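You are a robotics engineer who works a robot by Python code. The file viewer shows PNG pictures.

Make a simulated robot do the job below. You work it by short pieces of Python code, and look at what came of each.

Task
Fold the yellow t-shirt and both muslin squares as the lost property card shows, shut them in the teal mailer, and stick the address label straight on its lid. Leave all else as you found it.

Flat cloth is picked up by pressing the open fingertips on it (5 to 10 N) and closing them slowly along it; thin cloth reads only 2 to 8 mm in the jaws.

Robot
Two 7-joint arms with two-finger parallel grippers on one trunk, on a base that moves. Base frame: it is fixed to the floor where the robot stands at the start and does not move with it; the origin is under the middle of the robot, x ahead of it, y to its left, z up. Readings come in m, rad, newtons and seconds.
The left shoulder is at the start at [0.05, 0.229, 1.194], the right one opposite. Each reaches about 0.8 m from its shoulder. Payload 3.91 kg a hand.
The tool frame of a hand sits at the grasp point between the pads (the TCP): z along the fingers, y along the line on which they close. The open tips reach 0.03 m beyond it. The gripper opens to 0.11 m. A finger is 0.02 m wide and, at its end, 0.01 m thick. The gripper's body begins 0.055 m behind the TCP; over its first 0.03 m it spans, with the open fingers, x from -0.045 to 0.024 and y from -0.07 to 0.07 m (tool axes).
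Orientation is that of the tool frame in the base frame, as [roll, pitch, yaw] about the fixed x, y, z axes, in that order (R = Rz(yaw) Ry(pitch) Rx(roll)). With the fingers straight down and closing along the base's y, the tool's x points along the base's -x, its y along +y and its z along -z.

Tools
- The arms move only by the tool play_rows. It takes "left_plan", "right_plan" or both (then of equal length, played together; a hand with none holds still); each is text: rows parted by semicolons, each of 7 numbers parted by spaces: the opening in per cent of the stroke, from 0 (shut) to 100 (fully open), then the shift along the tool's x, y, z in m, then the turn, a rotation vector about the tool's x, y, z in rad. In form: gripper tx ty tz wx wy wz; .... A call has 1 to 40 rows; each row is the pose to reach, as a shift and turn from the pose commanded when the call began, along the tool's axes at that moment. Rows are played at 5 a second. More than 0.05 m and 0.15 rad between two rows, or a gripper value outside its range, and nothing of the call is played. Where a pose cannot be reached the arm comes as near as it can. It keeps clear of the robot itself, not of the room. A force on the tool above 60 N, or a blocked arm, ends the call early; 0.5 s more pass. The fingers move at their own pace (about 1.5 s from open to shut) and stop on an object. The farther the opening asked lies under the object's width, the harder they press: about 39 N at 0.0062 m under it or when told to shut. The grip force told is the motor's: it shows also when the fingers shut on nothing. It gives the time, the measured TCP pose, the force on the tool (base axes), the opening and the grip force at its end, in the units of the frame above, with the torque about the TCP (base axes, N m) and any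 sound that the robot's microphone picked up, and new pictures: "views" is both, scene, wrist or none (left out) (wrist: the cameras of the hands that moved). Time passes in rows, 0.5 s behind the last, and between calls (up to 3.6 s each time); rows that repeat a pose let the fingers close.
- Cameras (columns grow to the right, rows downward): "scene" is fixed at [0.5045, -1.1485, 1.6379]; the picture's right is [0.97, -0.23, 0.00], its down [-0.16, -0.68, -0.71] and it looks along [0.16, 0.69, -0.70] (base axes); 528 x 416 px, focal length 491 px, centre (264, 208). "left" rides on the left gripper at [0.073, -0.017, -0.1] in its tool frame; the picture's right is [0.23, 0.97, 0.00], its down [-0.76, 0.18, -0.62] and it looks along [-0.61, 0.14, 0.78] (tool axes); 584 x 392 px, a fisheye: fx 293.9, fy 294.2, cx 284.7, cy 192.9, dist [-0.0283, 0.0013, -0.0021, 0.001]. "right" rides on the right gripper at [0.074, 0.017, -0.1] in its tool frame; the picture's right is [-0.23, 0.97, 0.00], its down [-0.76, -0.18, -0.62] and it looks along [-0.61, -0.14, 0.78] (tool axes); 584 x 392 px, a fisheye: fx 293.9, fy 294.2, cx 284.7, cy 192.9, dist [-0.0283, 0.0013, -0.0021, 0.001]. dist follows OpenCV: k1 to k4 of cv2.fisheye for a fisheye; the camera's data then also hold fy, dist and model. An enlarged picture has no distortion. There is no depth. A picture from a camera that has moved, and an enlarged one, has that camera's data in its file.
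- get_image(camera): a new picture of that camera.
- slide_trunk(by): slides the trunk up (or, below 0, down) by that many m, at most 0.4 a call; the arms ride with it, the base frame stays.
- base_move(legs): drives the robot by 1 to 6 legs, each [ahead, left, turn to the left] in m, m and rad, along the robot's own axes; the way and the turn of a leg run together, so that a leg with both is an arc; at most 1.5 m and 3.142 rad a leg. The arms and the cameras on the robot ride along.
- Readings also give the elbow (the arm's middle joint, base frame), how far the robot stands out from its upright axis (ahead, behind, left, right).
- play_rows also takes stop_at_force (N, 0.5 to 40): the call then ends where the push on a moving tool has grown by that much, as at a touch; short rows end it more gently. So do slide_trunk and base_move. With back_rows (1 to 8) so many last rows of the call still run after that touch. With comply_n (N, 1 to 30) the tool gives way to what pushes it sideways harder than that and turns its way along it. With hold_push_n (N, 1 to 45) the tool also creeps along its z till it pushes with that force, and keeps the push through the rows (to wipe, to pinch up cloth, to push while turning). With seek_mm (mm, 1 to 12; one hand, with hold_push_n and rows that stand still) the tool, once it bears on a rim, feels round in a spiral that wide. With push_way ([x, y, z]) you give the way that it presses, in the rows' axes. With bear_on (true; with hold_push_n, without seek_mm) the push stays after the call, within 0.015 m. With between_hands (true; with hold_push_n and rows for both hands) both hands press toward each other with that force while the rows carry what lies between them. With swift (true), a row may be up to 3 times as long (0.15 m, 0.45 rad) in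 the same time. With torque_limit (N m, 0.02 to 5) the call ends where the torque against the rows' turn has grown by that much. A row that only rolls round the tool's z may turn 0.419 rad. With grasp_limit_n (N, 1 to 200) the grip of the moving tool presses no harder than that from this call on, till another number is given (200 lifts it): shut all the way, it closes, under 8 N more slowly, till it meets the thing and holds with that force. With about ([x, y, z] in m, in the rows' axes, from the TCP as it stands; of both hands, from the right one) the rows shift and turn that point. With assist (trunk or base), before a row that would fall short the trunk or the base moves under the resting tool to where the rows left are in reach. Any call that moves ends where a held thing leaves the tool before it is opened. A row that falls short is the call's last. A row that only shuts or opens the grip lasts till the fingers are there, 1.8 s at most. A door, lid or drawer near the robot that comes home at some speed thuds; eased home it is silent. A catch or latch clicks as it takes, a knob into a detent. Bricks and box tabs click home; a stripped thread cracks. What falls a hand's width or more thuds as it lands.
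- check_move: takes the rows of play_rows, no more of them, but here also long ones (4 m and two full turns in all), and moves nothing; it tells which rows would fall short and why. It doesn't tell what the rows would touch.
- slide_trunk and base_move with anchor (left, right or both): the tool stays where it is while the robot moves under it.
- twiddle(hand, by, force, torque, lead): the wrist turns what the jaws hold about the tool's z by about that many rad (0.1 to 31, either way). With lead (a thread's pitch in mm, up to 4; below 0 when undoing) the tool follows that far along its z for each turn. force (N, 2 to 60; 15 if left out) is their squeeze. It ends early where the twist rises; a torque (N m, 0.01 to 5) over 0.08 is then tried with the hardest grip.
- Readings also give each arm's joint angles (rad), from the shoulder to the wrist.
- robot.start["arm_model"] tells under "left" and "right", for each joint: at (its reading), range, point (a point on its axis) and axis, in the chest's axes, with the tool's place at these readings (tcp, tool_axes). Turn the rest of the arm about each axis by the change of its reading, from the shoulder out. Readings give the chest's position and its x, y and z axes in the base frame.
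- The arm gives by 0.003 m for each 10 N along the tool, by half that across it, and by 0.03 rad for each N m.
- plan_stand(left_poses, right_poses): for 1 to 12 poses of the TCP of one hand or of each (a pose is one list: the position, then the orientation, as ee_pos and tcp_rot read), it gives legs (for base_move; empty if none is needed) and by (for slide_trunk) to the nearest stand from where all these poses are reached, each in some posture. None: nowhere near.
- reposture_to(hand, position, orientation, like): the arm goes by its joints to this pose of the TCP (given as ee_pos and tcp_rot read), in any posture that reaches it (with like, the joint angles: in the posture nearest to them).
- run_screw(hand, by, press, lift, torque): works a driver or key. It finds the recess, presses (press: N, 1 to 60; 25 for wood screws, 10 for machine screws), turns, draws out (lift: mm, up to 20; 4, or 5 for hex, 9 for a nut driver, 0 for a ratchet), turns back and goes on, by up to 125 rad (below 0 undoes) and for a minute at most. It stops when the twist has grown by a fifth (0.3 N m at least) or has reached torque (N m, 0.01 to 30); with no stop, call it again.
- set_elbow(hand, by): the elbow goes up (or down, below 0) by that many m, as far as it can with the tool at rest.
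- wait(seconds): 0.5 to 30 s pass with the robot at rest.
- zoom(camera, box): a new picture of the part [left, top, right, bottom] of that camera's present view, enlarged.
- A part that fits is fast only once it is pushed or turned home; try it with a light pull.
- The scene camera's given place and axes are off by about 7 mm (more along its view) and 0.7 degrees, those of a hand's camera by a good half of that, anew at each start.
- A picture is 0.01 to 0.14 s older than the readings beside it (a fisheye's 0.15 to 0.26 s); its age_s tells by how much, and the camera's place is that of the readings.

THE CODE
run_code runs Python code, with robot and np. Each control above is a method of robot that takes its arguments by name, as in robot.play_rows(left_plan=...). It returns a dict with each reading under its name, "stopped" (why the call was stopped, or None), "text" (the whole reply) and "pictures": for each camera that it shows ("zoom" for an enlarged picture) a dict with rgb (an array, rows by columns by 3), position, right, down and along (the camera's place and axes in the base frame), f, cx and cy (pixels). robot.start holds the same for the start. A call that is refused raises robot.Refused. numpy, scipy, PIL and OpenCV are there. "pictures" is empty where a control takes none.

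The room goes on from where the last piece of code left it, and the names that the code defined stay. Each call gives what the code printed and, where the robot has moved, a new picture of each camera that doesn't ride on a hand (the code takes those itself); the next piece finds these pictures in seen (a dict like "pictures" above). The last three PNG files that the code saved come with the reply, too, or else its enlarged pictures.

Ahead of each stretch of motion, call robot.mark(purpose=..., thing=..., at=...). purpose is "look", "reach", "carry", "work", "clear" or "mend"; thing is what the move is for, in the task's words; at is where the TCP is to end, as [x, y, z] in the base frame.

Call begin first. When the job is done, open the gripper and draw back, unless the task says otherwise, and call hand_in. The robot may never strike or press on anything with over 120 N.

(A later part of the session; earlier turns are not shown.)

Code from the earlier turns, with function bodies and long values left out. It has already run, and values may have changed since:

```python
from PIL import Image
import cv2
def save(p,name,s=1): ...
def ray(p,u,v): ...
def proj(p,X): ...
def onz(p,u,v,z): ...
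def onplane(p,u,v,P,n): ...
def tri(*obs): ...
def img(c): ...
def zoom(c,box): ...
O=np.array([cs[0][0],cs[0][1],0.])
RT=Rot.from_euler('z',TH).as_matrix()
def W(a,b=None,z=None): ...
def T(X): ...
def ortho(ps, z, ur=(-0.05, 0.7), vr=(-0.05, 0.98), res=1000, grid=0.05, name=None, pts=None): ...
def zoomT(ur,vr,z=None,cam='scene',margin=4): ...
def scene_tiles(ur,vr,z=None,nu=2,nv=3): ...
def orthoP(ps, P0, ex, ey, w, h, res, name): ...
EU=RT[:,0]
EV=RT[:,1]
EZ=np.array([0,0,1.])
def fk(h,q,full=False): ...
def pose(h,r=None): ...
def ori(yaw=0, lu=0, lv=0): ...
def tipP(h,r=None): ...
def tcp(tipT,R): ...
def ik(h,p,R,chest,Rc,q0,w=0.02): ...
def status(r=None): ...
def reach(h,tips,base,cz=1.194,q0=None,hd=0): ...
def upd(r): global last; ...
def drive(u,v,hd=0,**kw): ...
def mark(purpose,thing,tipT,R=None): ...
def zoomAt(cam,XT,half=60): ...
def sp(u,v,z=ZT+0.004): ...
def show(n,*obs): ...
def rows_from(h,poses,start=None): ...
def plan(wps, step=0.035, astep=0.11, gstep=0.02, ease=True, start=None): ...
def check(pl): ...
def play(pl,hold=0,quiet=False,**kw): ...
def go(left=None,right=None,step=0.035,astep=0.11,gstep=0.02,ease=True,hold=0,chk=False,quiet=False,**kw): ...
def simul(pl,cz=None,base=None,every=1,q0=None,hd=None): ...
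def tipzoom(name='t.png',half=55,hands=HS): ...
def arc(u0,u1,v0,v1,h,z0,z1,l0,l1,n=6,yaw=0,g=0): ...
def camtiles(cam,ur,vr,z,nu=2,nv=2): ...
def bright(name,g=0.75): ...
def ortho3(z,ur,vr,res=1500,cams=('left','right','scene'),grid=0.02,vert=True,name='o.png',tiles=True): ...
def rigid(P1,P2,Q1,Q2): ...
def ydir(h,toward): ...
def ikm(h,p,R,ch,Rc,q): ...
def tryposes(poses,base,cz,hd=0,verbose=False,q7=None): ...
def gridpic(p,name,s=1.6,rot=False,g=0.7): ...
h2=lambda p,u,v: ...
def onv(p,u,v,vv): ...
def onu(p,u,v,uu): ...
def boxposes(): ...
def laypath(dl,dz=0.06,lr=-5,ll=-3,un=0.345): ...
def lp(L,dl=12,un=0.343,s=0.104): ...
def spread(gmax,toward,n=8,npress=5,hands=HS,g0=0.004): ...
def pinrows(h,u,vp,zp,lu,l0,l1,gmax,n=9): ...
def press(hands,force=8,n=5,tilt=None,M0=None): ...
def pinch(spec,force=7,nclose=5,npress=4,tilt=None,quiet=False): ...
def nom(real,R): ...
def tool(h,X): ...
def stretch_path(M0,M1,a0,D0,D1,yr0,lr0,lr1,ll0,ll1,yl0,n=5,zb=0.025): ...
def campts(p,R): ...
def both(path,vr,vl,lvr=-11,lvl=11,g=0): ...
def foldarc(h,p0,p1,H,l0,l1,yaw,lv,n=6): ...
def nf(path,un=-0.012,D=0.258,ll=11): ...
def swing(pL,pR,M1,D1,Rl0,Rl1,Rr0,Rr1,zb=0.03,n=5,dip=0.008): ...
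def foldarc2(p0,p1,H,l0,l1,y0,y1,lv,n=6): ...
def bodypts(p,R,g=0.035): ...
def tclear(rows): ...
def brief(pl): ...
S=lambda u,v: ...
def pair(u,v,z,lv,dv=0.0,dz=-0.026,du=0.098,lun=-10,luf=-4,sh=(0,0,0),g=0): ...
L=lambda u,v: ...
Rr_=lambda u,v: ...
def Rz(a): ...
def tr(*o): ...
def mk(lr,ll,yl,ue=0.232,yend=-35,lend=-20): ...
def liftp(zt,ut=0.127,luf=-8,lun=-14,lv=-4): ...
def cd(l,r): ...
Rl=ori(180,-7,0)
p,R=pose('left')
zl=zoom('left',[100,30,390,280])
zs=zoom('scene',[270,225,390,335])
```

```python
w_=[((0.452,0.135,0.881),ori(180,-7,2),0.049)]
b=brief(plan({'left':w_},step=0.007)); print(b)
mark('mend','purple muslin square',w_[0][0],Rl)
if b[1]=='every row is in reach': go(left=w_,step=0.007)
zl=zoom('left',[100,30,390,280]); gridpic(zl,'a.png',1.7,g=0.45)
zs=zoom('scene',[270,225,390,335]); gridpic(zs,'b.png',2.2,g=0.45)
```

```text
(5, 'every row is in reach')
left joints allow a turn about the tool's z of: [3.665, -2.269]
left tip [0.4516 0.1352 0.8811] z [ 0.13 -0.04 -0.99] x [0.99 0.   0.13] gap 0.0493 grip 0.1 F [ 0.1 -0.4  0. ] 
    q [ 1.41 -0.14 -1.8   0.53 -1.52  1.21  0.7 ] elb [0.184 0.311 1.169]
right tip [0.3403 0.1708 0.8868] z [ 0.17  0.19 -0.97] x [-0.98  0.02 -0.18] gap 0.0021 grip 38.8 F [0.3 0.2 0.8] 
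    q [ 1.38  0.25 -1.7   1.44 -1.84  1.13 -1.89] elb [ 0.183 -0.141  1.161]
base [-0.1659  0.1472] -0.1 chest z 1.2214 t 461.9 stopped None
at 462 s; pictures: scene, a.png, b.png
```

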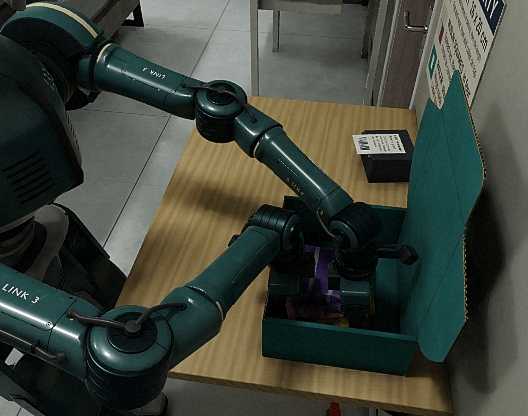

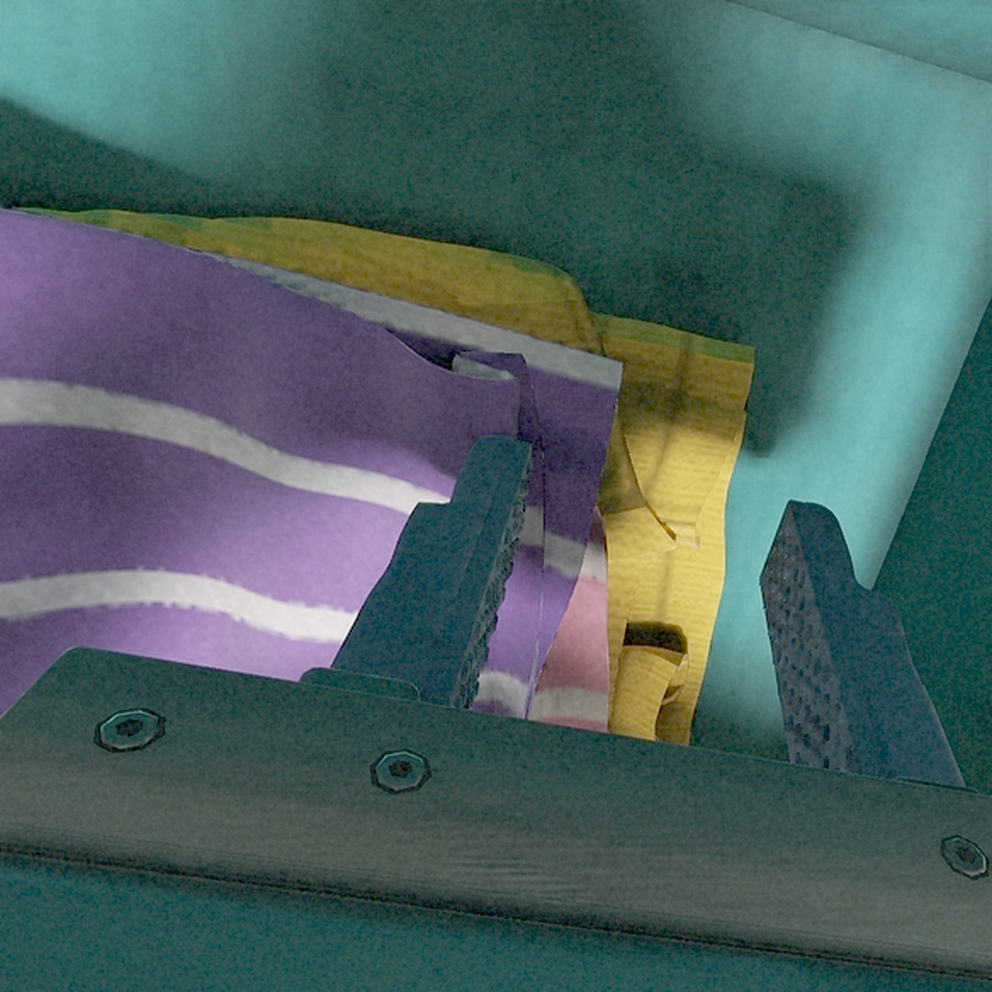

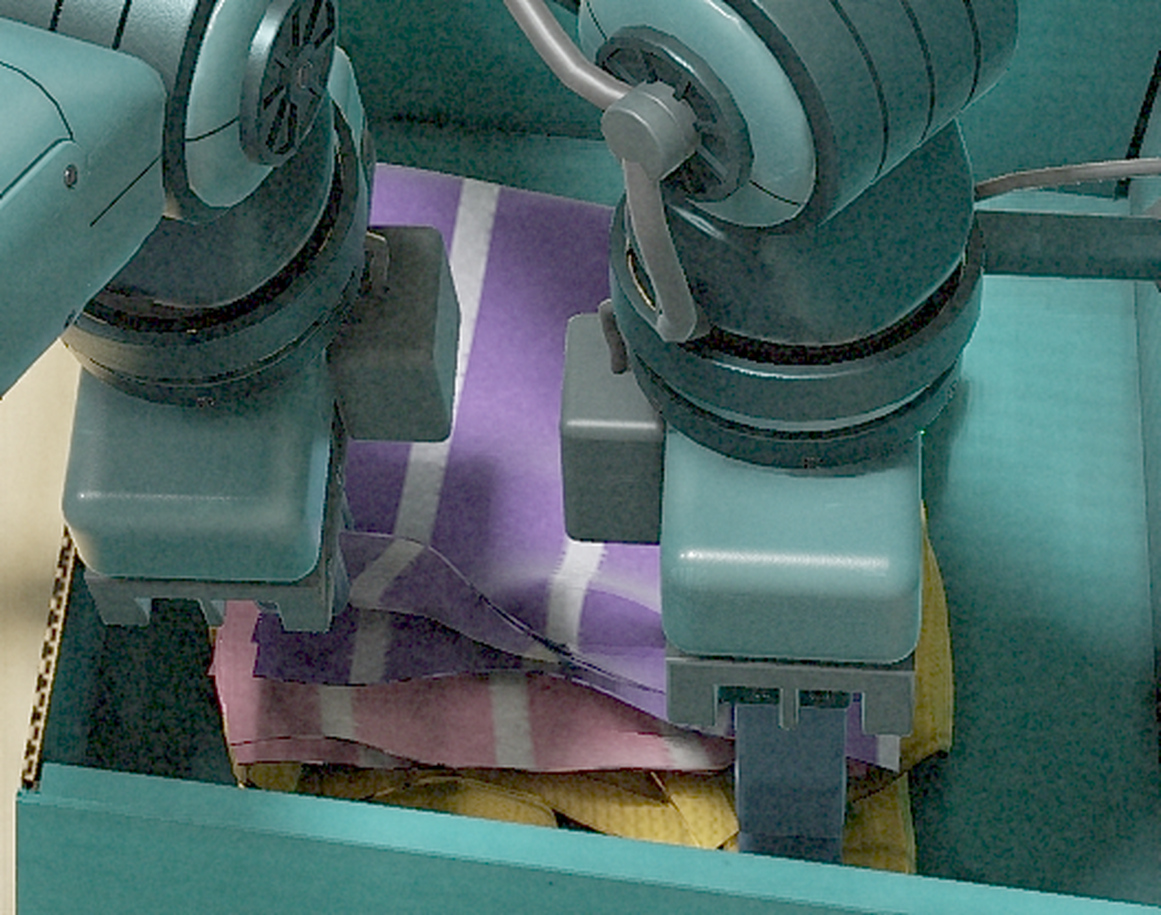

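```python
mark('mend','purple muslin square',(0.452,0.145,0.905),Rl)
go(left=[((0.452,0.145,0.905),ori(180,-7,1),0.049)],step=0.008)
```

```text
left joints allow a turn about the tool's z of: [3.665, -2.269]
left tip [0.4519 0.1446 0.9051] z [ 0.12 -0.02 -0.99] x [ 0.99 -0.    0.12] gap 0.0493 grip 0.2 F [ 0.2 -0.7 -0.3] 
    q [ 1.47 -0.09 -1.8   0.62 -1.52  1.25  0.73] elb [0.189 0.326 1.185]
right tip [0.3403 0.1707 0.8868] z [ 0.17  0.19 -0.97] x [-0.98  0.02 -0.18] gap 0.0021 grip 38.6 F [0.3 0.2 0.9] 
    q [ 1.38  0.25 -1.7   1.44 -1.84  1.13 -1.89] elb [ 0.183 -0.141  1.161]
base [-0.1659  0.1472] -0.1 chest z 1.2214 t 463.4 stopped None
at 463 s; pictures: scene
```

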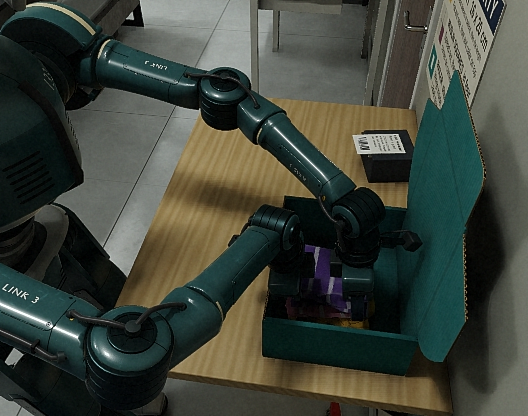

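```python
zl=zoom('left',[130,70,350,260]); gridpic(zl,'a.png',1.7,g=0.45)
zs=zoom('scene',[270,225,390,335]); gridpic(zs,'b.png',2.2,g=0.45); pl=img('left'); gridpic(pl,'c.png',1.7,g=0.5)
```

```text
at 463 s; pictures: a.png, b.png, c.png
```

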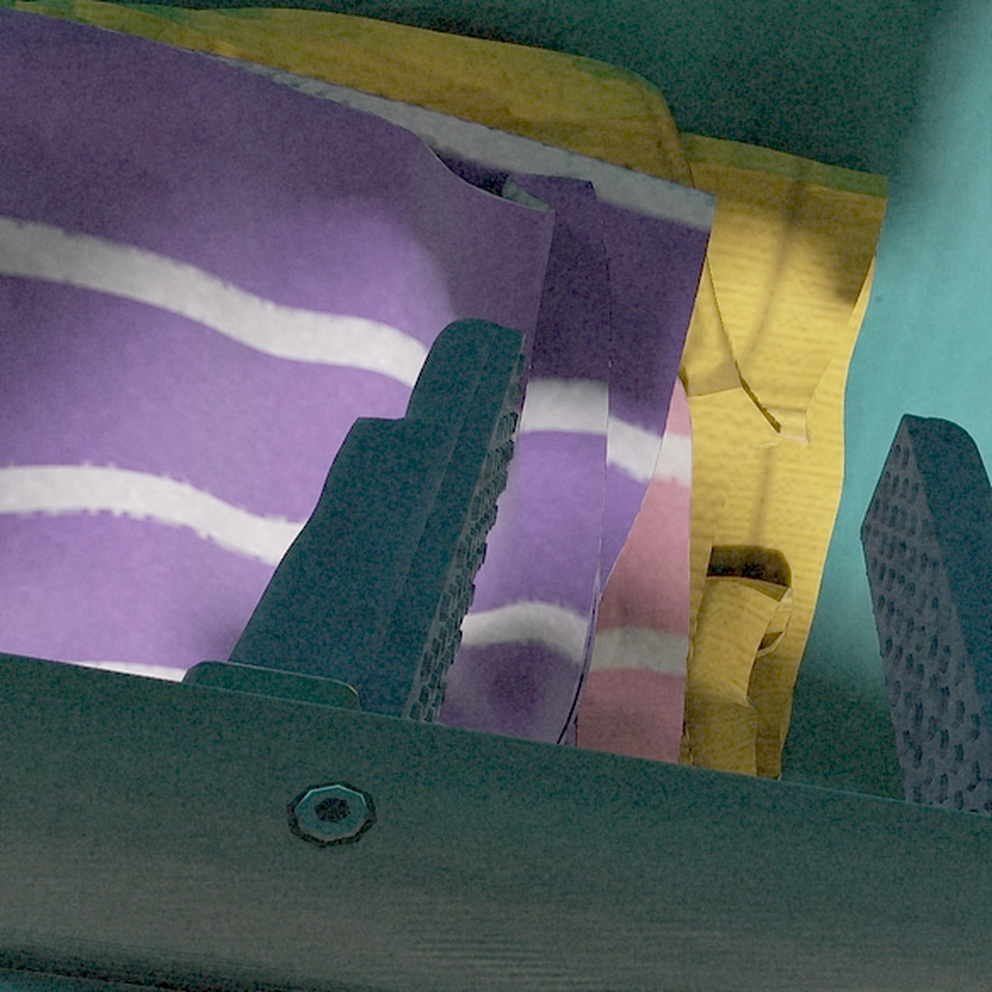

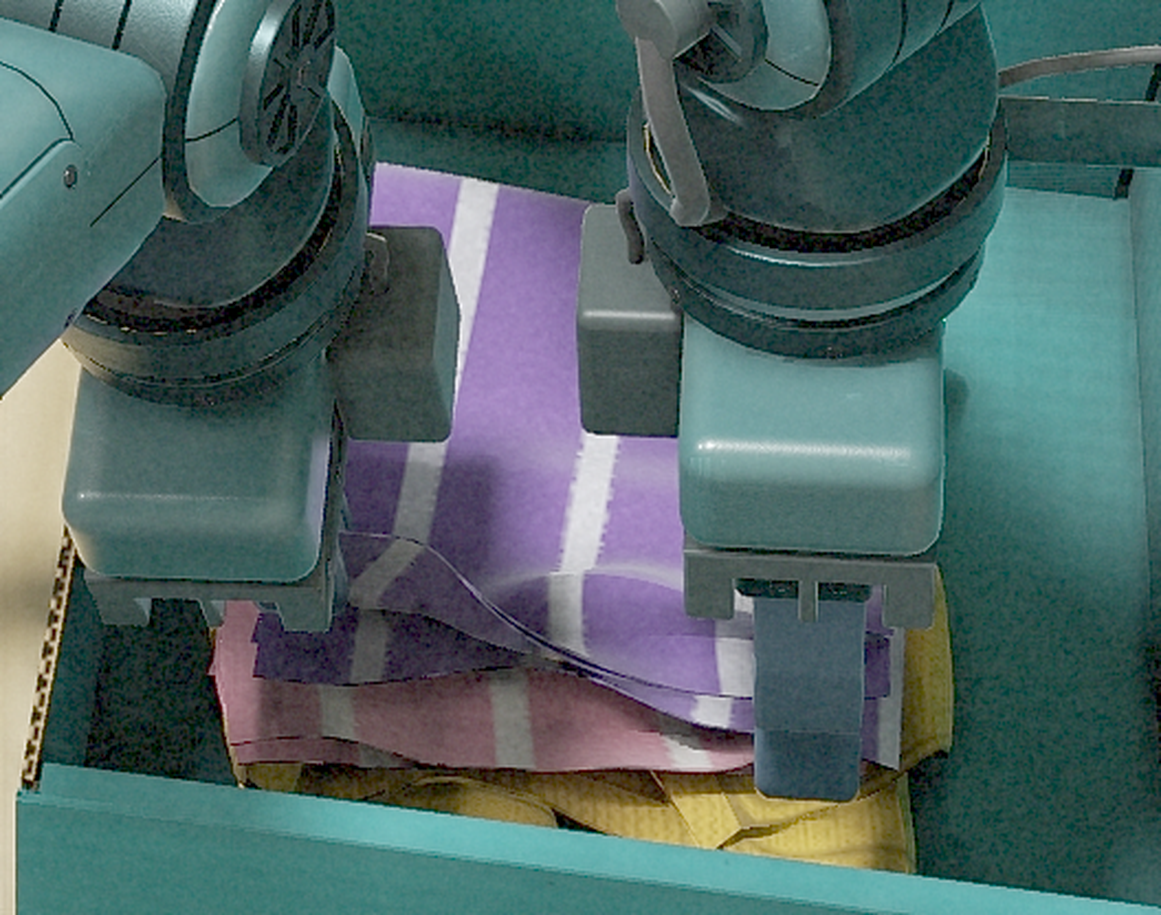

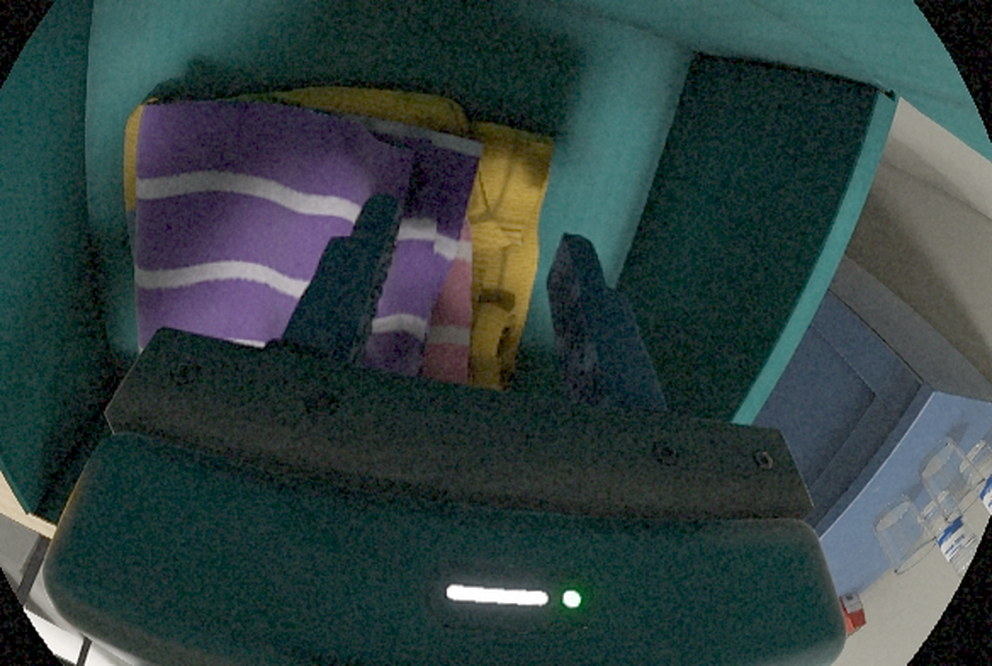

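```python
for n,a,z in [('tail corner',(592,182),0.868),('tail end',(608,290),0.868),('tail stripe',(608,400),0.868),('ridge far',(553,210),0.882),('ridge mid',(535,340),0.88),('low corner',(716,198),0.866),('low mid',(697,310),0.866),('low stripe',(660,450),0.866)]:
    print(n,T(onz(zl,a[0]/1.7,a[1]/1.7,z)))
p,R=pose('left'); X=p+0.039*R[:,2]-0.0247*R[:,1]+0.008*R[:,0]; print(T(X),T(onz(zl,525/1.7,335/1.7,T(X)[2])))
print('crease',T(onz(pl,142/1.7,106/1.7,0.878)),T(onz(pl,140/1.7,330/1.7,0.878)))
```

```text
tail corner [0.477  0.1661 0.868 ]
tail end [0.4621 0.1611 0.868 ]
tail stripe [0.4448 0.1581 0.868 ]
ridge far [0.4749 0.1704 0.882 ]
ridge mid [0.456  0.1704 0.88  ]
low corner [0.4784 0.1477 0.866 ]
low mid [0.4614 0.1469 0.866 ]
low stripe [0.4372 0.148  0.866 ]
[0.461  0.1691 0.8966] [0.4619 0.171  0.8966]
crease [0.4805 0.2783 0.878 ] [0.3794 0.2865 0.878 ]
at 463 s; pictures: none, as the robot has not moved
```

```python
Rk=ori(180,-11,6)
w1=[((0.4595,0.1345,0.888),Rk,0.049),((0.4605,0.1358,0.8745),Rk,0.049)]
w2=[((0.4615,0.1195,0.8745),Rk,0.049)]
b=brief(plan({'left':w1+w2},step=0.006)); print(b)
R=RT.T@Rk; print('cam far',np.array(w2[-1][0])+0.11*R[:,0]-0.13*R[:,2])
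if b[1]=='every row is in reach':
    mark('mend','purple muslin square',w2[0][0],Rk)
    go(left=w1,step=0.006)
zl=zoom('left',[130,70,350,260]); gridpic(zl,'a.png',1.7,g=0.45)
```

```text
(10, 'every row is in reach')
cam far [0.5447 0.1341 1.0224]
left joints allow a turn about the tool's z of: [3.665, -2.269]
left tip [0.46   0.1357 0.8743] z [ 0.19 -0.1  -0.98] x [0.98 0.01 0.19] gap 0.0493 grip 0.0 F [ 0.2 -0.7  0.1] 
    q [ 1.4  -0.07 -1.8   0.64 -1.55  1.1   0.74] elb [0.188 0.333 1.166]
right tip [0.3403 0.1708 0.8868] z [ 0.17  0.19 -0.97] x [-0.98  0.02 -0.18] gap 0.0021 grip 38.6 F [0.4 0.3 0.9] 
    q [ 1.38  0.25 -1.7   1.44 -1.84  1.13 -1.89] elb [ 0.183 -0.141  1.161]
base [-0.1659  0.1472] -0.1 chest z 1.2214 t 465.6 stopped None
at 466 s; pictures: scene, a.png
```

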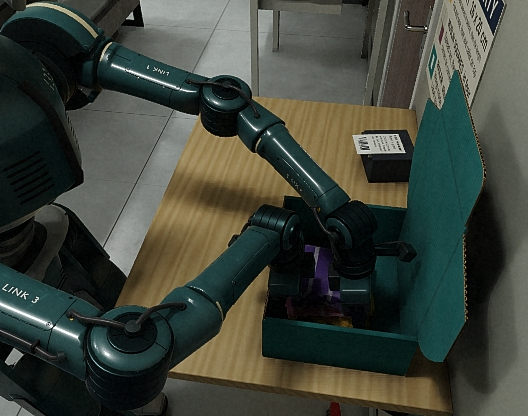

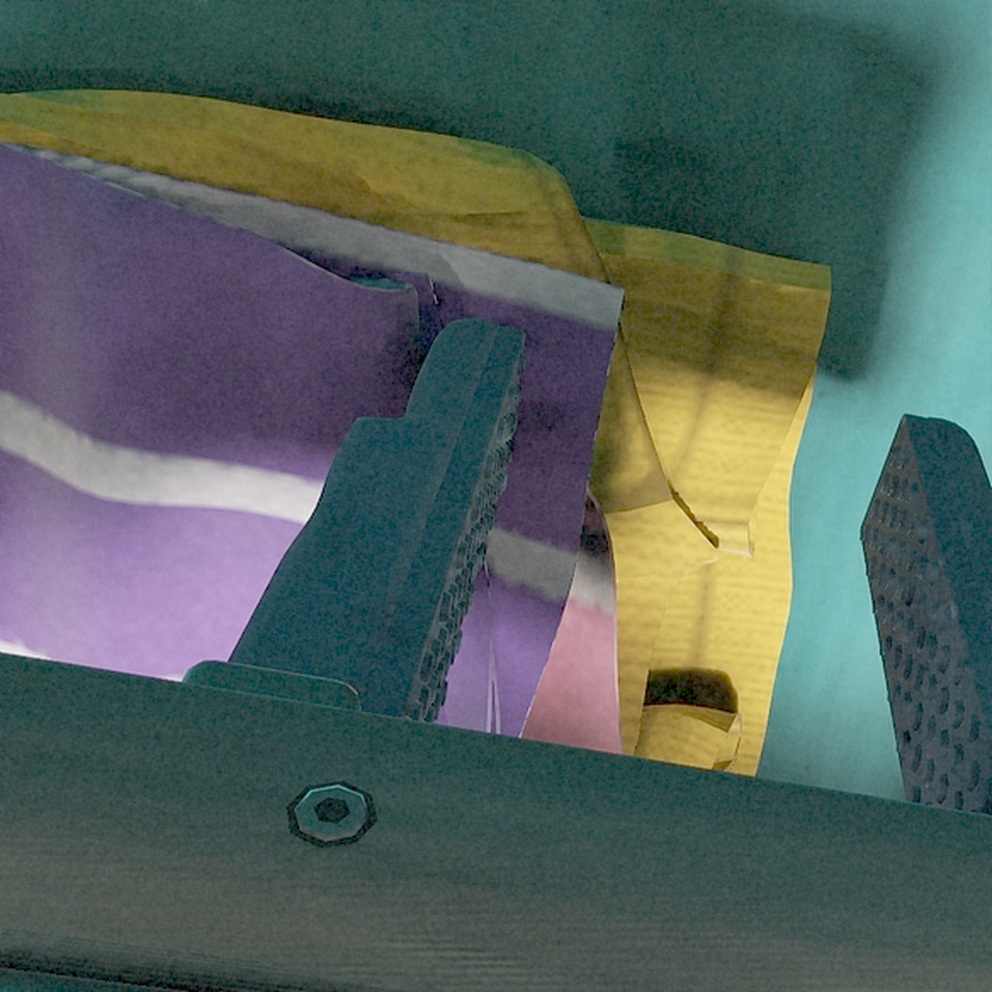

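```python
go(left=[((0.4605,0.135,0.8725),Rk,0.049),((0.4615,0.121,0.8725),Rk,0.049)],step=0.004)
zl=zoom('left',[130,70,350,260]); gridpic(zl,'a.png',1.7,g=0.45)
```

```text
left joints allow a turn about the tool's z of: [3.665, -2.269]
left tip [0.4621 0.1223 0.8722] z [ 0.19 -0.1  -0.98] x [0.98 0.01 0.19] gap 0.0493 grip 0.0 F [ 0.3 -0.7  0. ] 
    q [ 1.39 -0.13 -1.79  0.55 -1.54  1.1   0.71] elb [0.184 0.316 1.162]
right tip [0.3403 0.1707 0.8868] z [ 0.17  0.19 -0.97] x [-0.98  0.02 -0.18] gap 0.0021 grip 39.0 F [0.2 0.3 0.9] 
    q [ 1.38  0.25 -1.7   1.44 -1.84  1.13 -1.89] elb [ 0.183 -0.141  1.161]
base [-0.1659  0.1472] -0.1 chest z 1.2214 t 467.8 stopped None
at 468 s; pictures: scene, a.png
```

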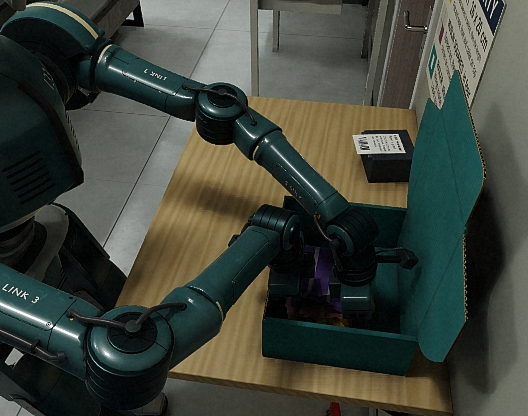

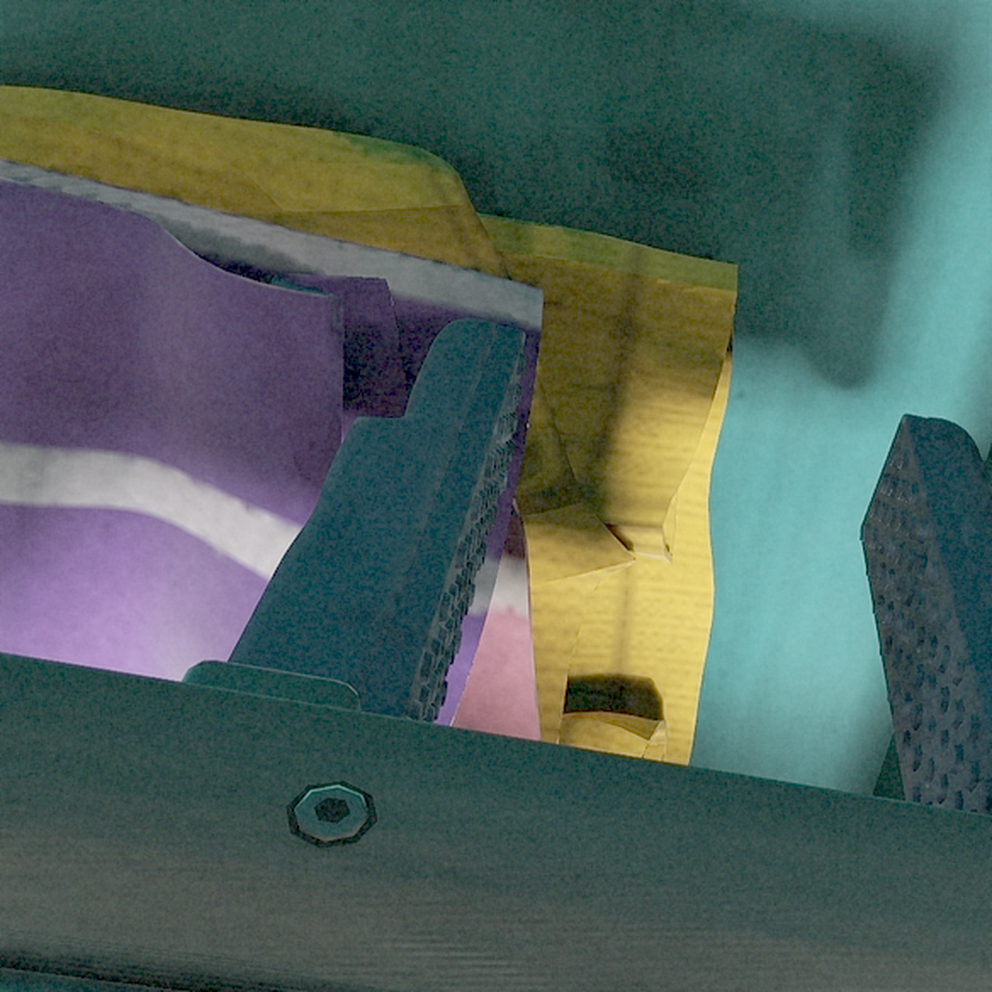

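```python
Rr=ori(0,-10,-11)
wl=[((0.461,0.121,0.884),Rk,0.049),((0.459,0.123,0.90),Rk,0.049),((0.455,0.135,0.93),ori(180,-11,5),0.049),((0.44,0.17,1.0),ori(180,-12,4),0.049)]
wr=[((0.340,0.170,0.8875),Rr,0.014),((0.340,0.150,0.893),Rr,0.014),((0.336,0.138,0.925),ori(0,-11,-11),0.014),((0.31,0.11,1.0),ori(0,-16,-12),0.02)]
pl_=plan({'left':wl,'right':wr},step=[0.012,0.012,0.02,0.03],gstep=0.005); b=brief(pl_); print(b)
if b[1]=='every row is in reach':
    mark('clear','purple muslin square',wr[-1][0],wr[-1][1]); play(pl_)
```

```text
(11, 'every row is in reach')
left joints allow a turn about the tool's z of: [3.84, -2.094]
right joints allow a turn about the tool's z of: [5.236, -1.222]
left tip [0.4397 0.1701 0.9999] z [ 0.2  -0.07 -0.98] x [0.98 0.   0.2 ] gap 0.0493 grip 0.1 F [ 0.2 -0.7 -0.4] 
    q [ 1.66  0.17 -1.76  1.08 -1.53  1.27  0.92] elb [0.193 0.407 1.245]
right tip [0.3096 0.1101 1.0006] z [ 0.27  0.21 -0.94] x [-0.96  0.03 -0.27] gap 0.0196 grip 0.1 F [0.3 0.1 0.8] 
    q [ 1.57  0.52 -1.61  1.87 -1.81  1.27 -1.76] elb [ 0.162 -0.222  1.22 ]
base [-0.1659  0.1472] -0.1 chest z 1.2214 t 470.6 stopped None
at 471 s; pictures: scene
```

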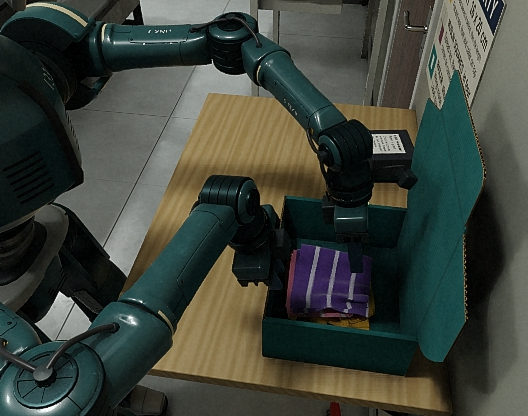

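```python
zs=zoom('scene',[270,225,390,335]); gridpic(zs,'a.png',2.2,g=0.45); pl=img('left'); gridpic(pl,'b.png',1.7,g=0.5); pr=img('right'); gridpic(pr,'c.png',1.7,g=0.5)
```

```text
at 471 s; pictures: a.png, b.png, c.png
```

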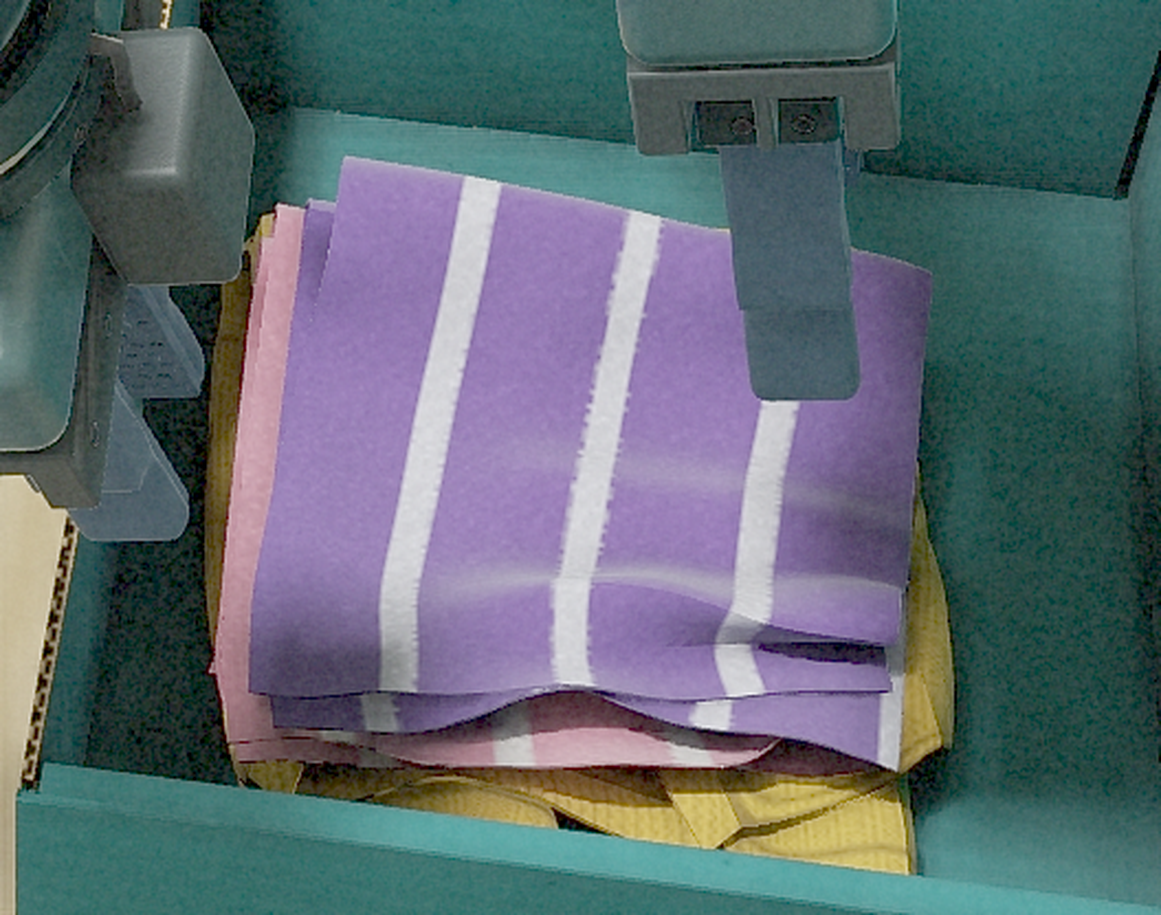

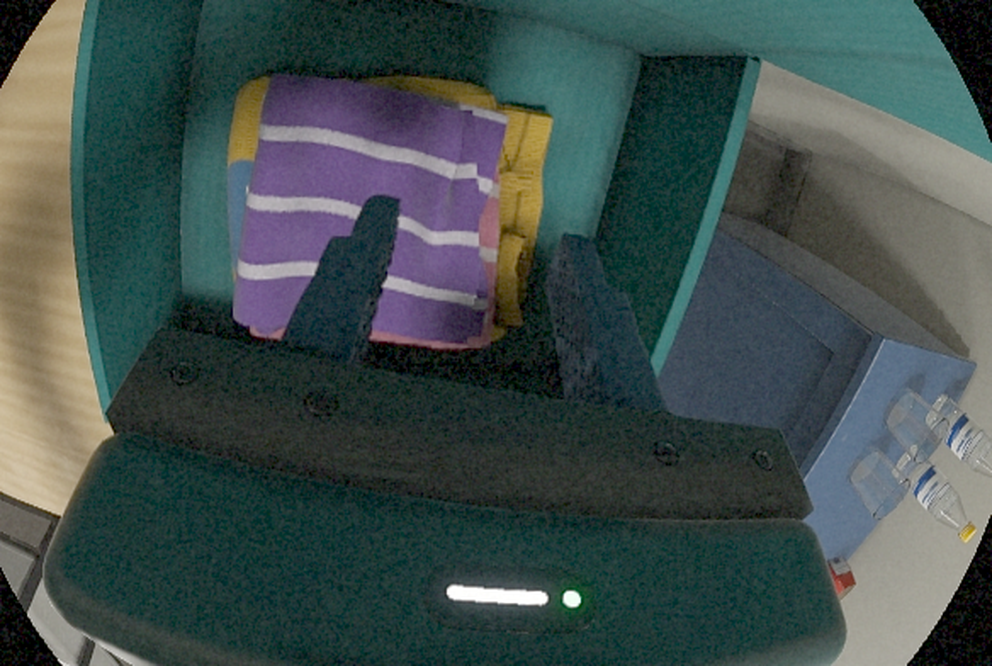

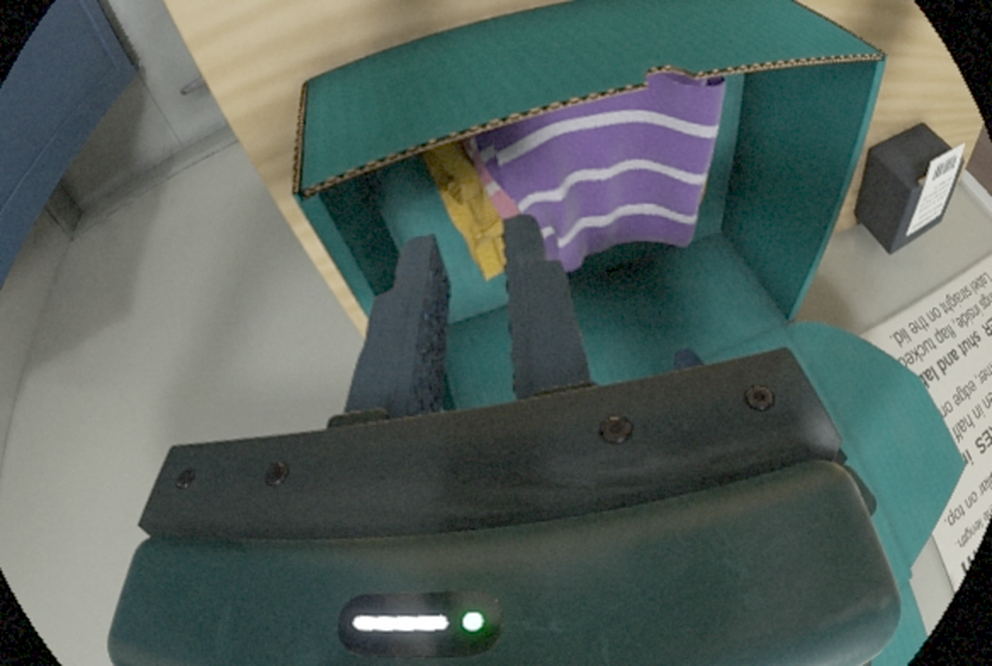

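```python
for n,a,z in [('top near',(249,690),0.866),('2nd near',(272,727),0.86),('top far',(890,690),0.868),('low far',(898,768),0.865),('crease far',(932,270),0.88),('crease near',(344,157),0.878),('crease near 2',(308,200),0.874)]:
    print(n,T(onz(zs,a[0]/2.2,a[1]/2.2,z)))
z2=zoom('scene',[283,285,323,320]); gridpic(z2,'a.png',2,g=0.45)
zl=zoom('left',[125,30,345,220]); gridpic(zl,'b.png',1.7,g=0.45)
```

```text
top near [0.3374 0.1352 0.866 ]
2nd near [0.3433 0.1303 0.86  ]
top far [0.4785 0.1541 0.868 ]
low far [0.4806 0.1361 0.865 ]
crease far [0.4873 0.2672 0.88  ]
crease near [0.3447 0.2848 0.878 ]
crease near 2 [0.3371 0.2731 0.874 ]
at 471 s; pictures: a.png, b.png
```

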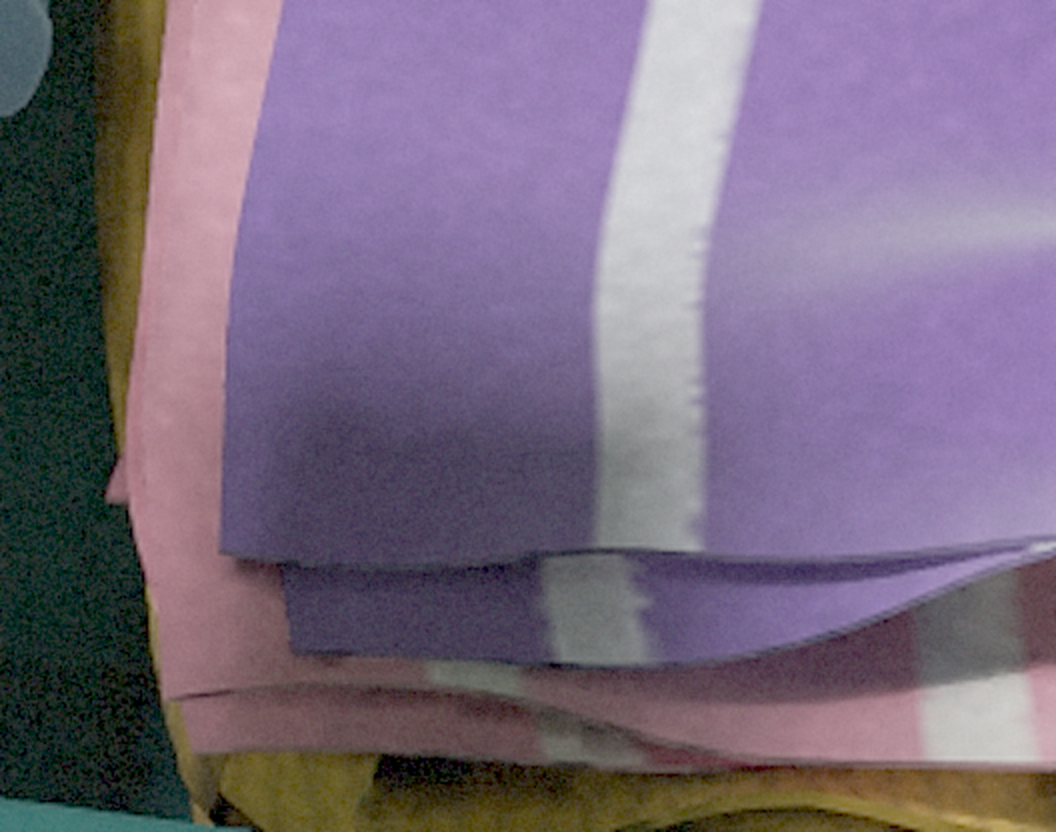

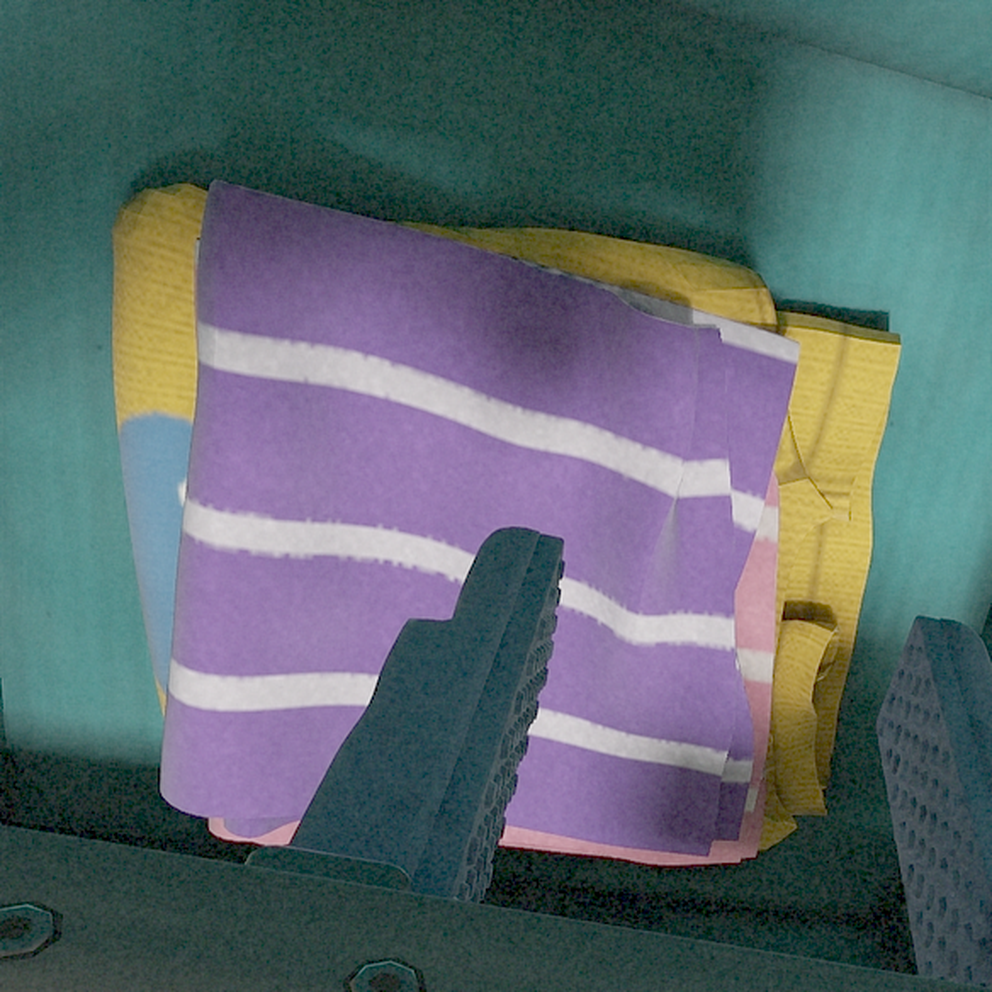

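```python
za=zoom('scene',[370,55,520,225]); zb=zoom('scene',[360,190,520,380]); gridpic(za,'a.png',2.2,g=0.55); gridpic(zb,'b.png',2.2,g=0.55)
```

```text
at 471 s; pictures: a.png, b.png
```

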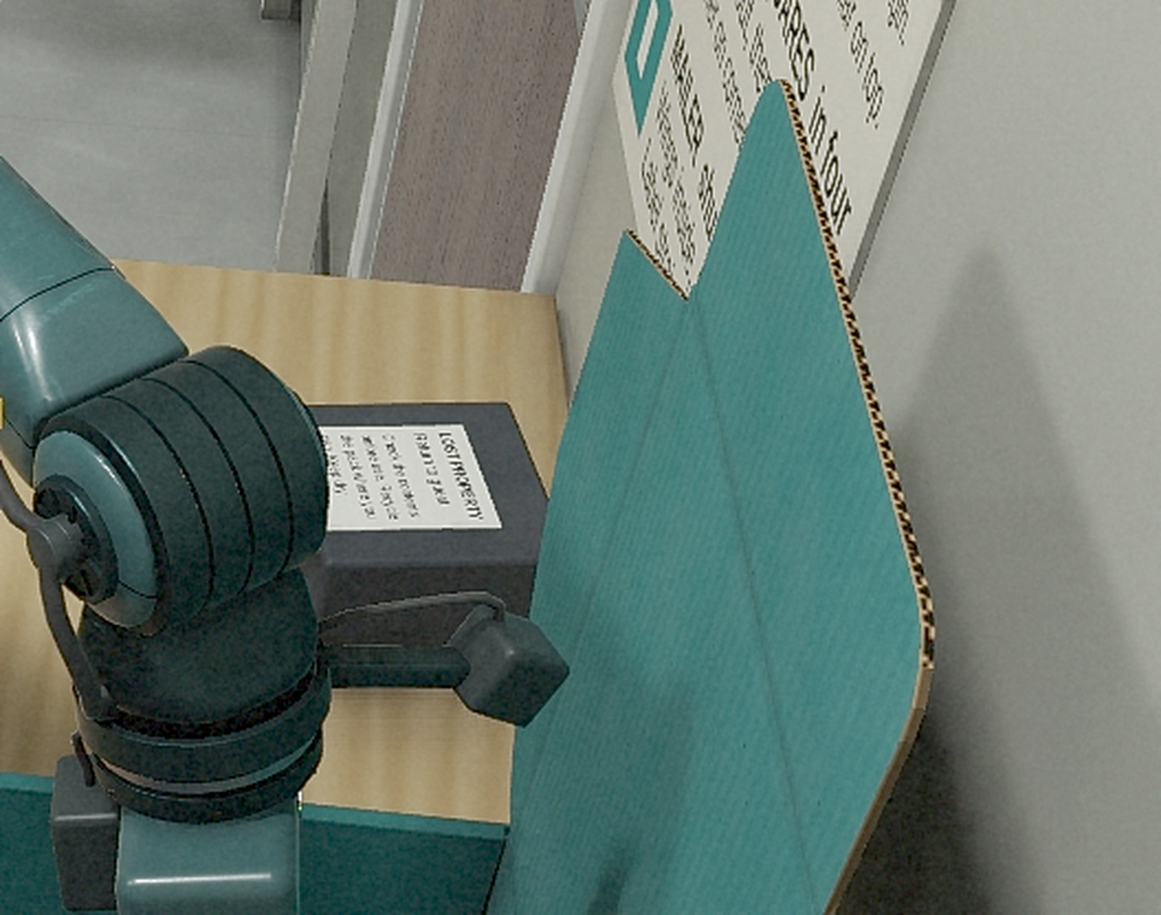

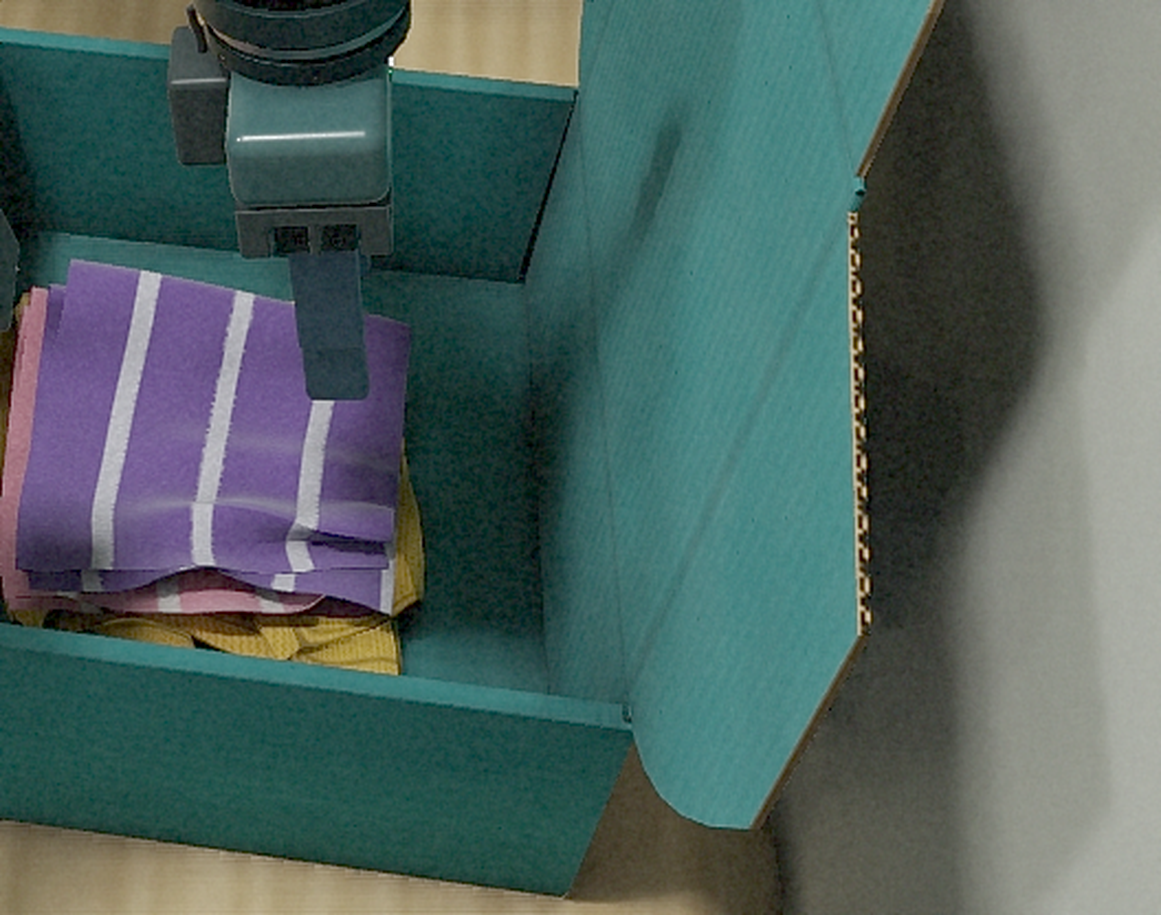

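```python
print('hinge near',T(onz(zb,627/2.2,705/2.2,0.949)),'hinge far',T(onz(zb,577/2.2,97/2.2,0.949)))
for v in (0.048,0.054,0.06): print('top near',onv(zb,855/2.2,180/2.2,v))
for v in (0.33,0.336,0.342): print('top far',onv(za,690/2.2,298/2.2,v))
pr=img('right'); pl=img('left')
show('wing L corner',(za,626/2.2,232/2.2),(pr,965/1.7,463/1.7))
show('wing L notch',(za,686/2.2,298/2.2),(pr,910/1.7,578/1.7))
show('hinge far',(zb,577/2.2,97/2.2),(pr,790/1.7,320/1.7))
def lidortho(p,u0,slope,name,vr=(-0.08,0.48),zr=(0.92,1.3),res=2000,g=0.6):
    vs=np.arange(vr[1],vr[0],-1/res); zs_=np.arange(zr[1],zr[0],-1/res); V,Zz=np.meshgrid(vs,zs_)
    U=u0+slope*(Zz-0.949); X=O+U[...,None]*EU+V[...,None]*EV+Zz[...,None]*EZ
    q=proj(p,X).astype(np.float32); im=cv2.remap(np.ascontiguousarray(p['rgb']),q[...,0],q[...,1],cv2.INTER_CUBIC)
    im=(255*(im/255.)**g).astype(np.uint8)
    for v in np.arange(-0.05,0.48,0.05):
        x=int((vr[1]-v)*res); cv2.line(im,(x,0),(x,im.shape[0]),(255,255,0),1); cv2.putText(im,'%.2f'%v,(x+2,12),0,0.4,(255,255,0))
    for z in np.arange(0.95,1.3,0.05):
        y=int((zr[1]-z)*res); cv2.line(im,(0,y),(im.shape[1],y),(255,255,0),1); cv2.putText(im,'%.2f'%z,(2,y-2),0,0.4,(255,255,0))
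    Image.fromarray(im).save(name)
import cv2
```

```text
hinge near [0.5439 0.0551 0.949 ] hinge far [0.5453 0.3405 0.949 ]
top near [0.5434 0.048  1.2079]
top near [0.5459 0.054  1.202 ]
top near [0.5484 0.06   1.196 ]
top far [0.5505 0.33   1.1893]
top far [0.5521 0.336  1.1855]
top far [0.5536 0.342  1.1818]
wing L corner [0.5504 0.4479 1.144 ] [0.0048, 0.0048]
wing L notch [0.5479 0.3365 1.1896] [0.0045, 0.0045]
hinge far [0.5463 0.3519 0.9448] [0.0049, 0.0049]
at 471 s; pictures: none, as the robot has not moved
```

```python
zc=zoom('scene',[340,55,528,375]); lidortho(zc,0.5445,0.03,'a.png'); lidortho(pr,0.539,0.03,'b.png')
```

```text
at 471 s; pictures: a.png, b.png
```

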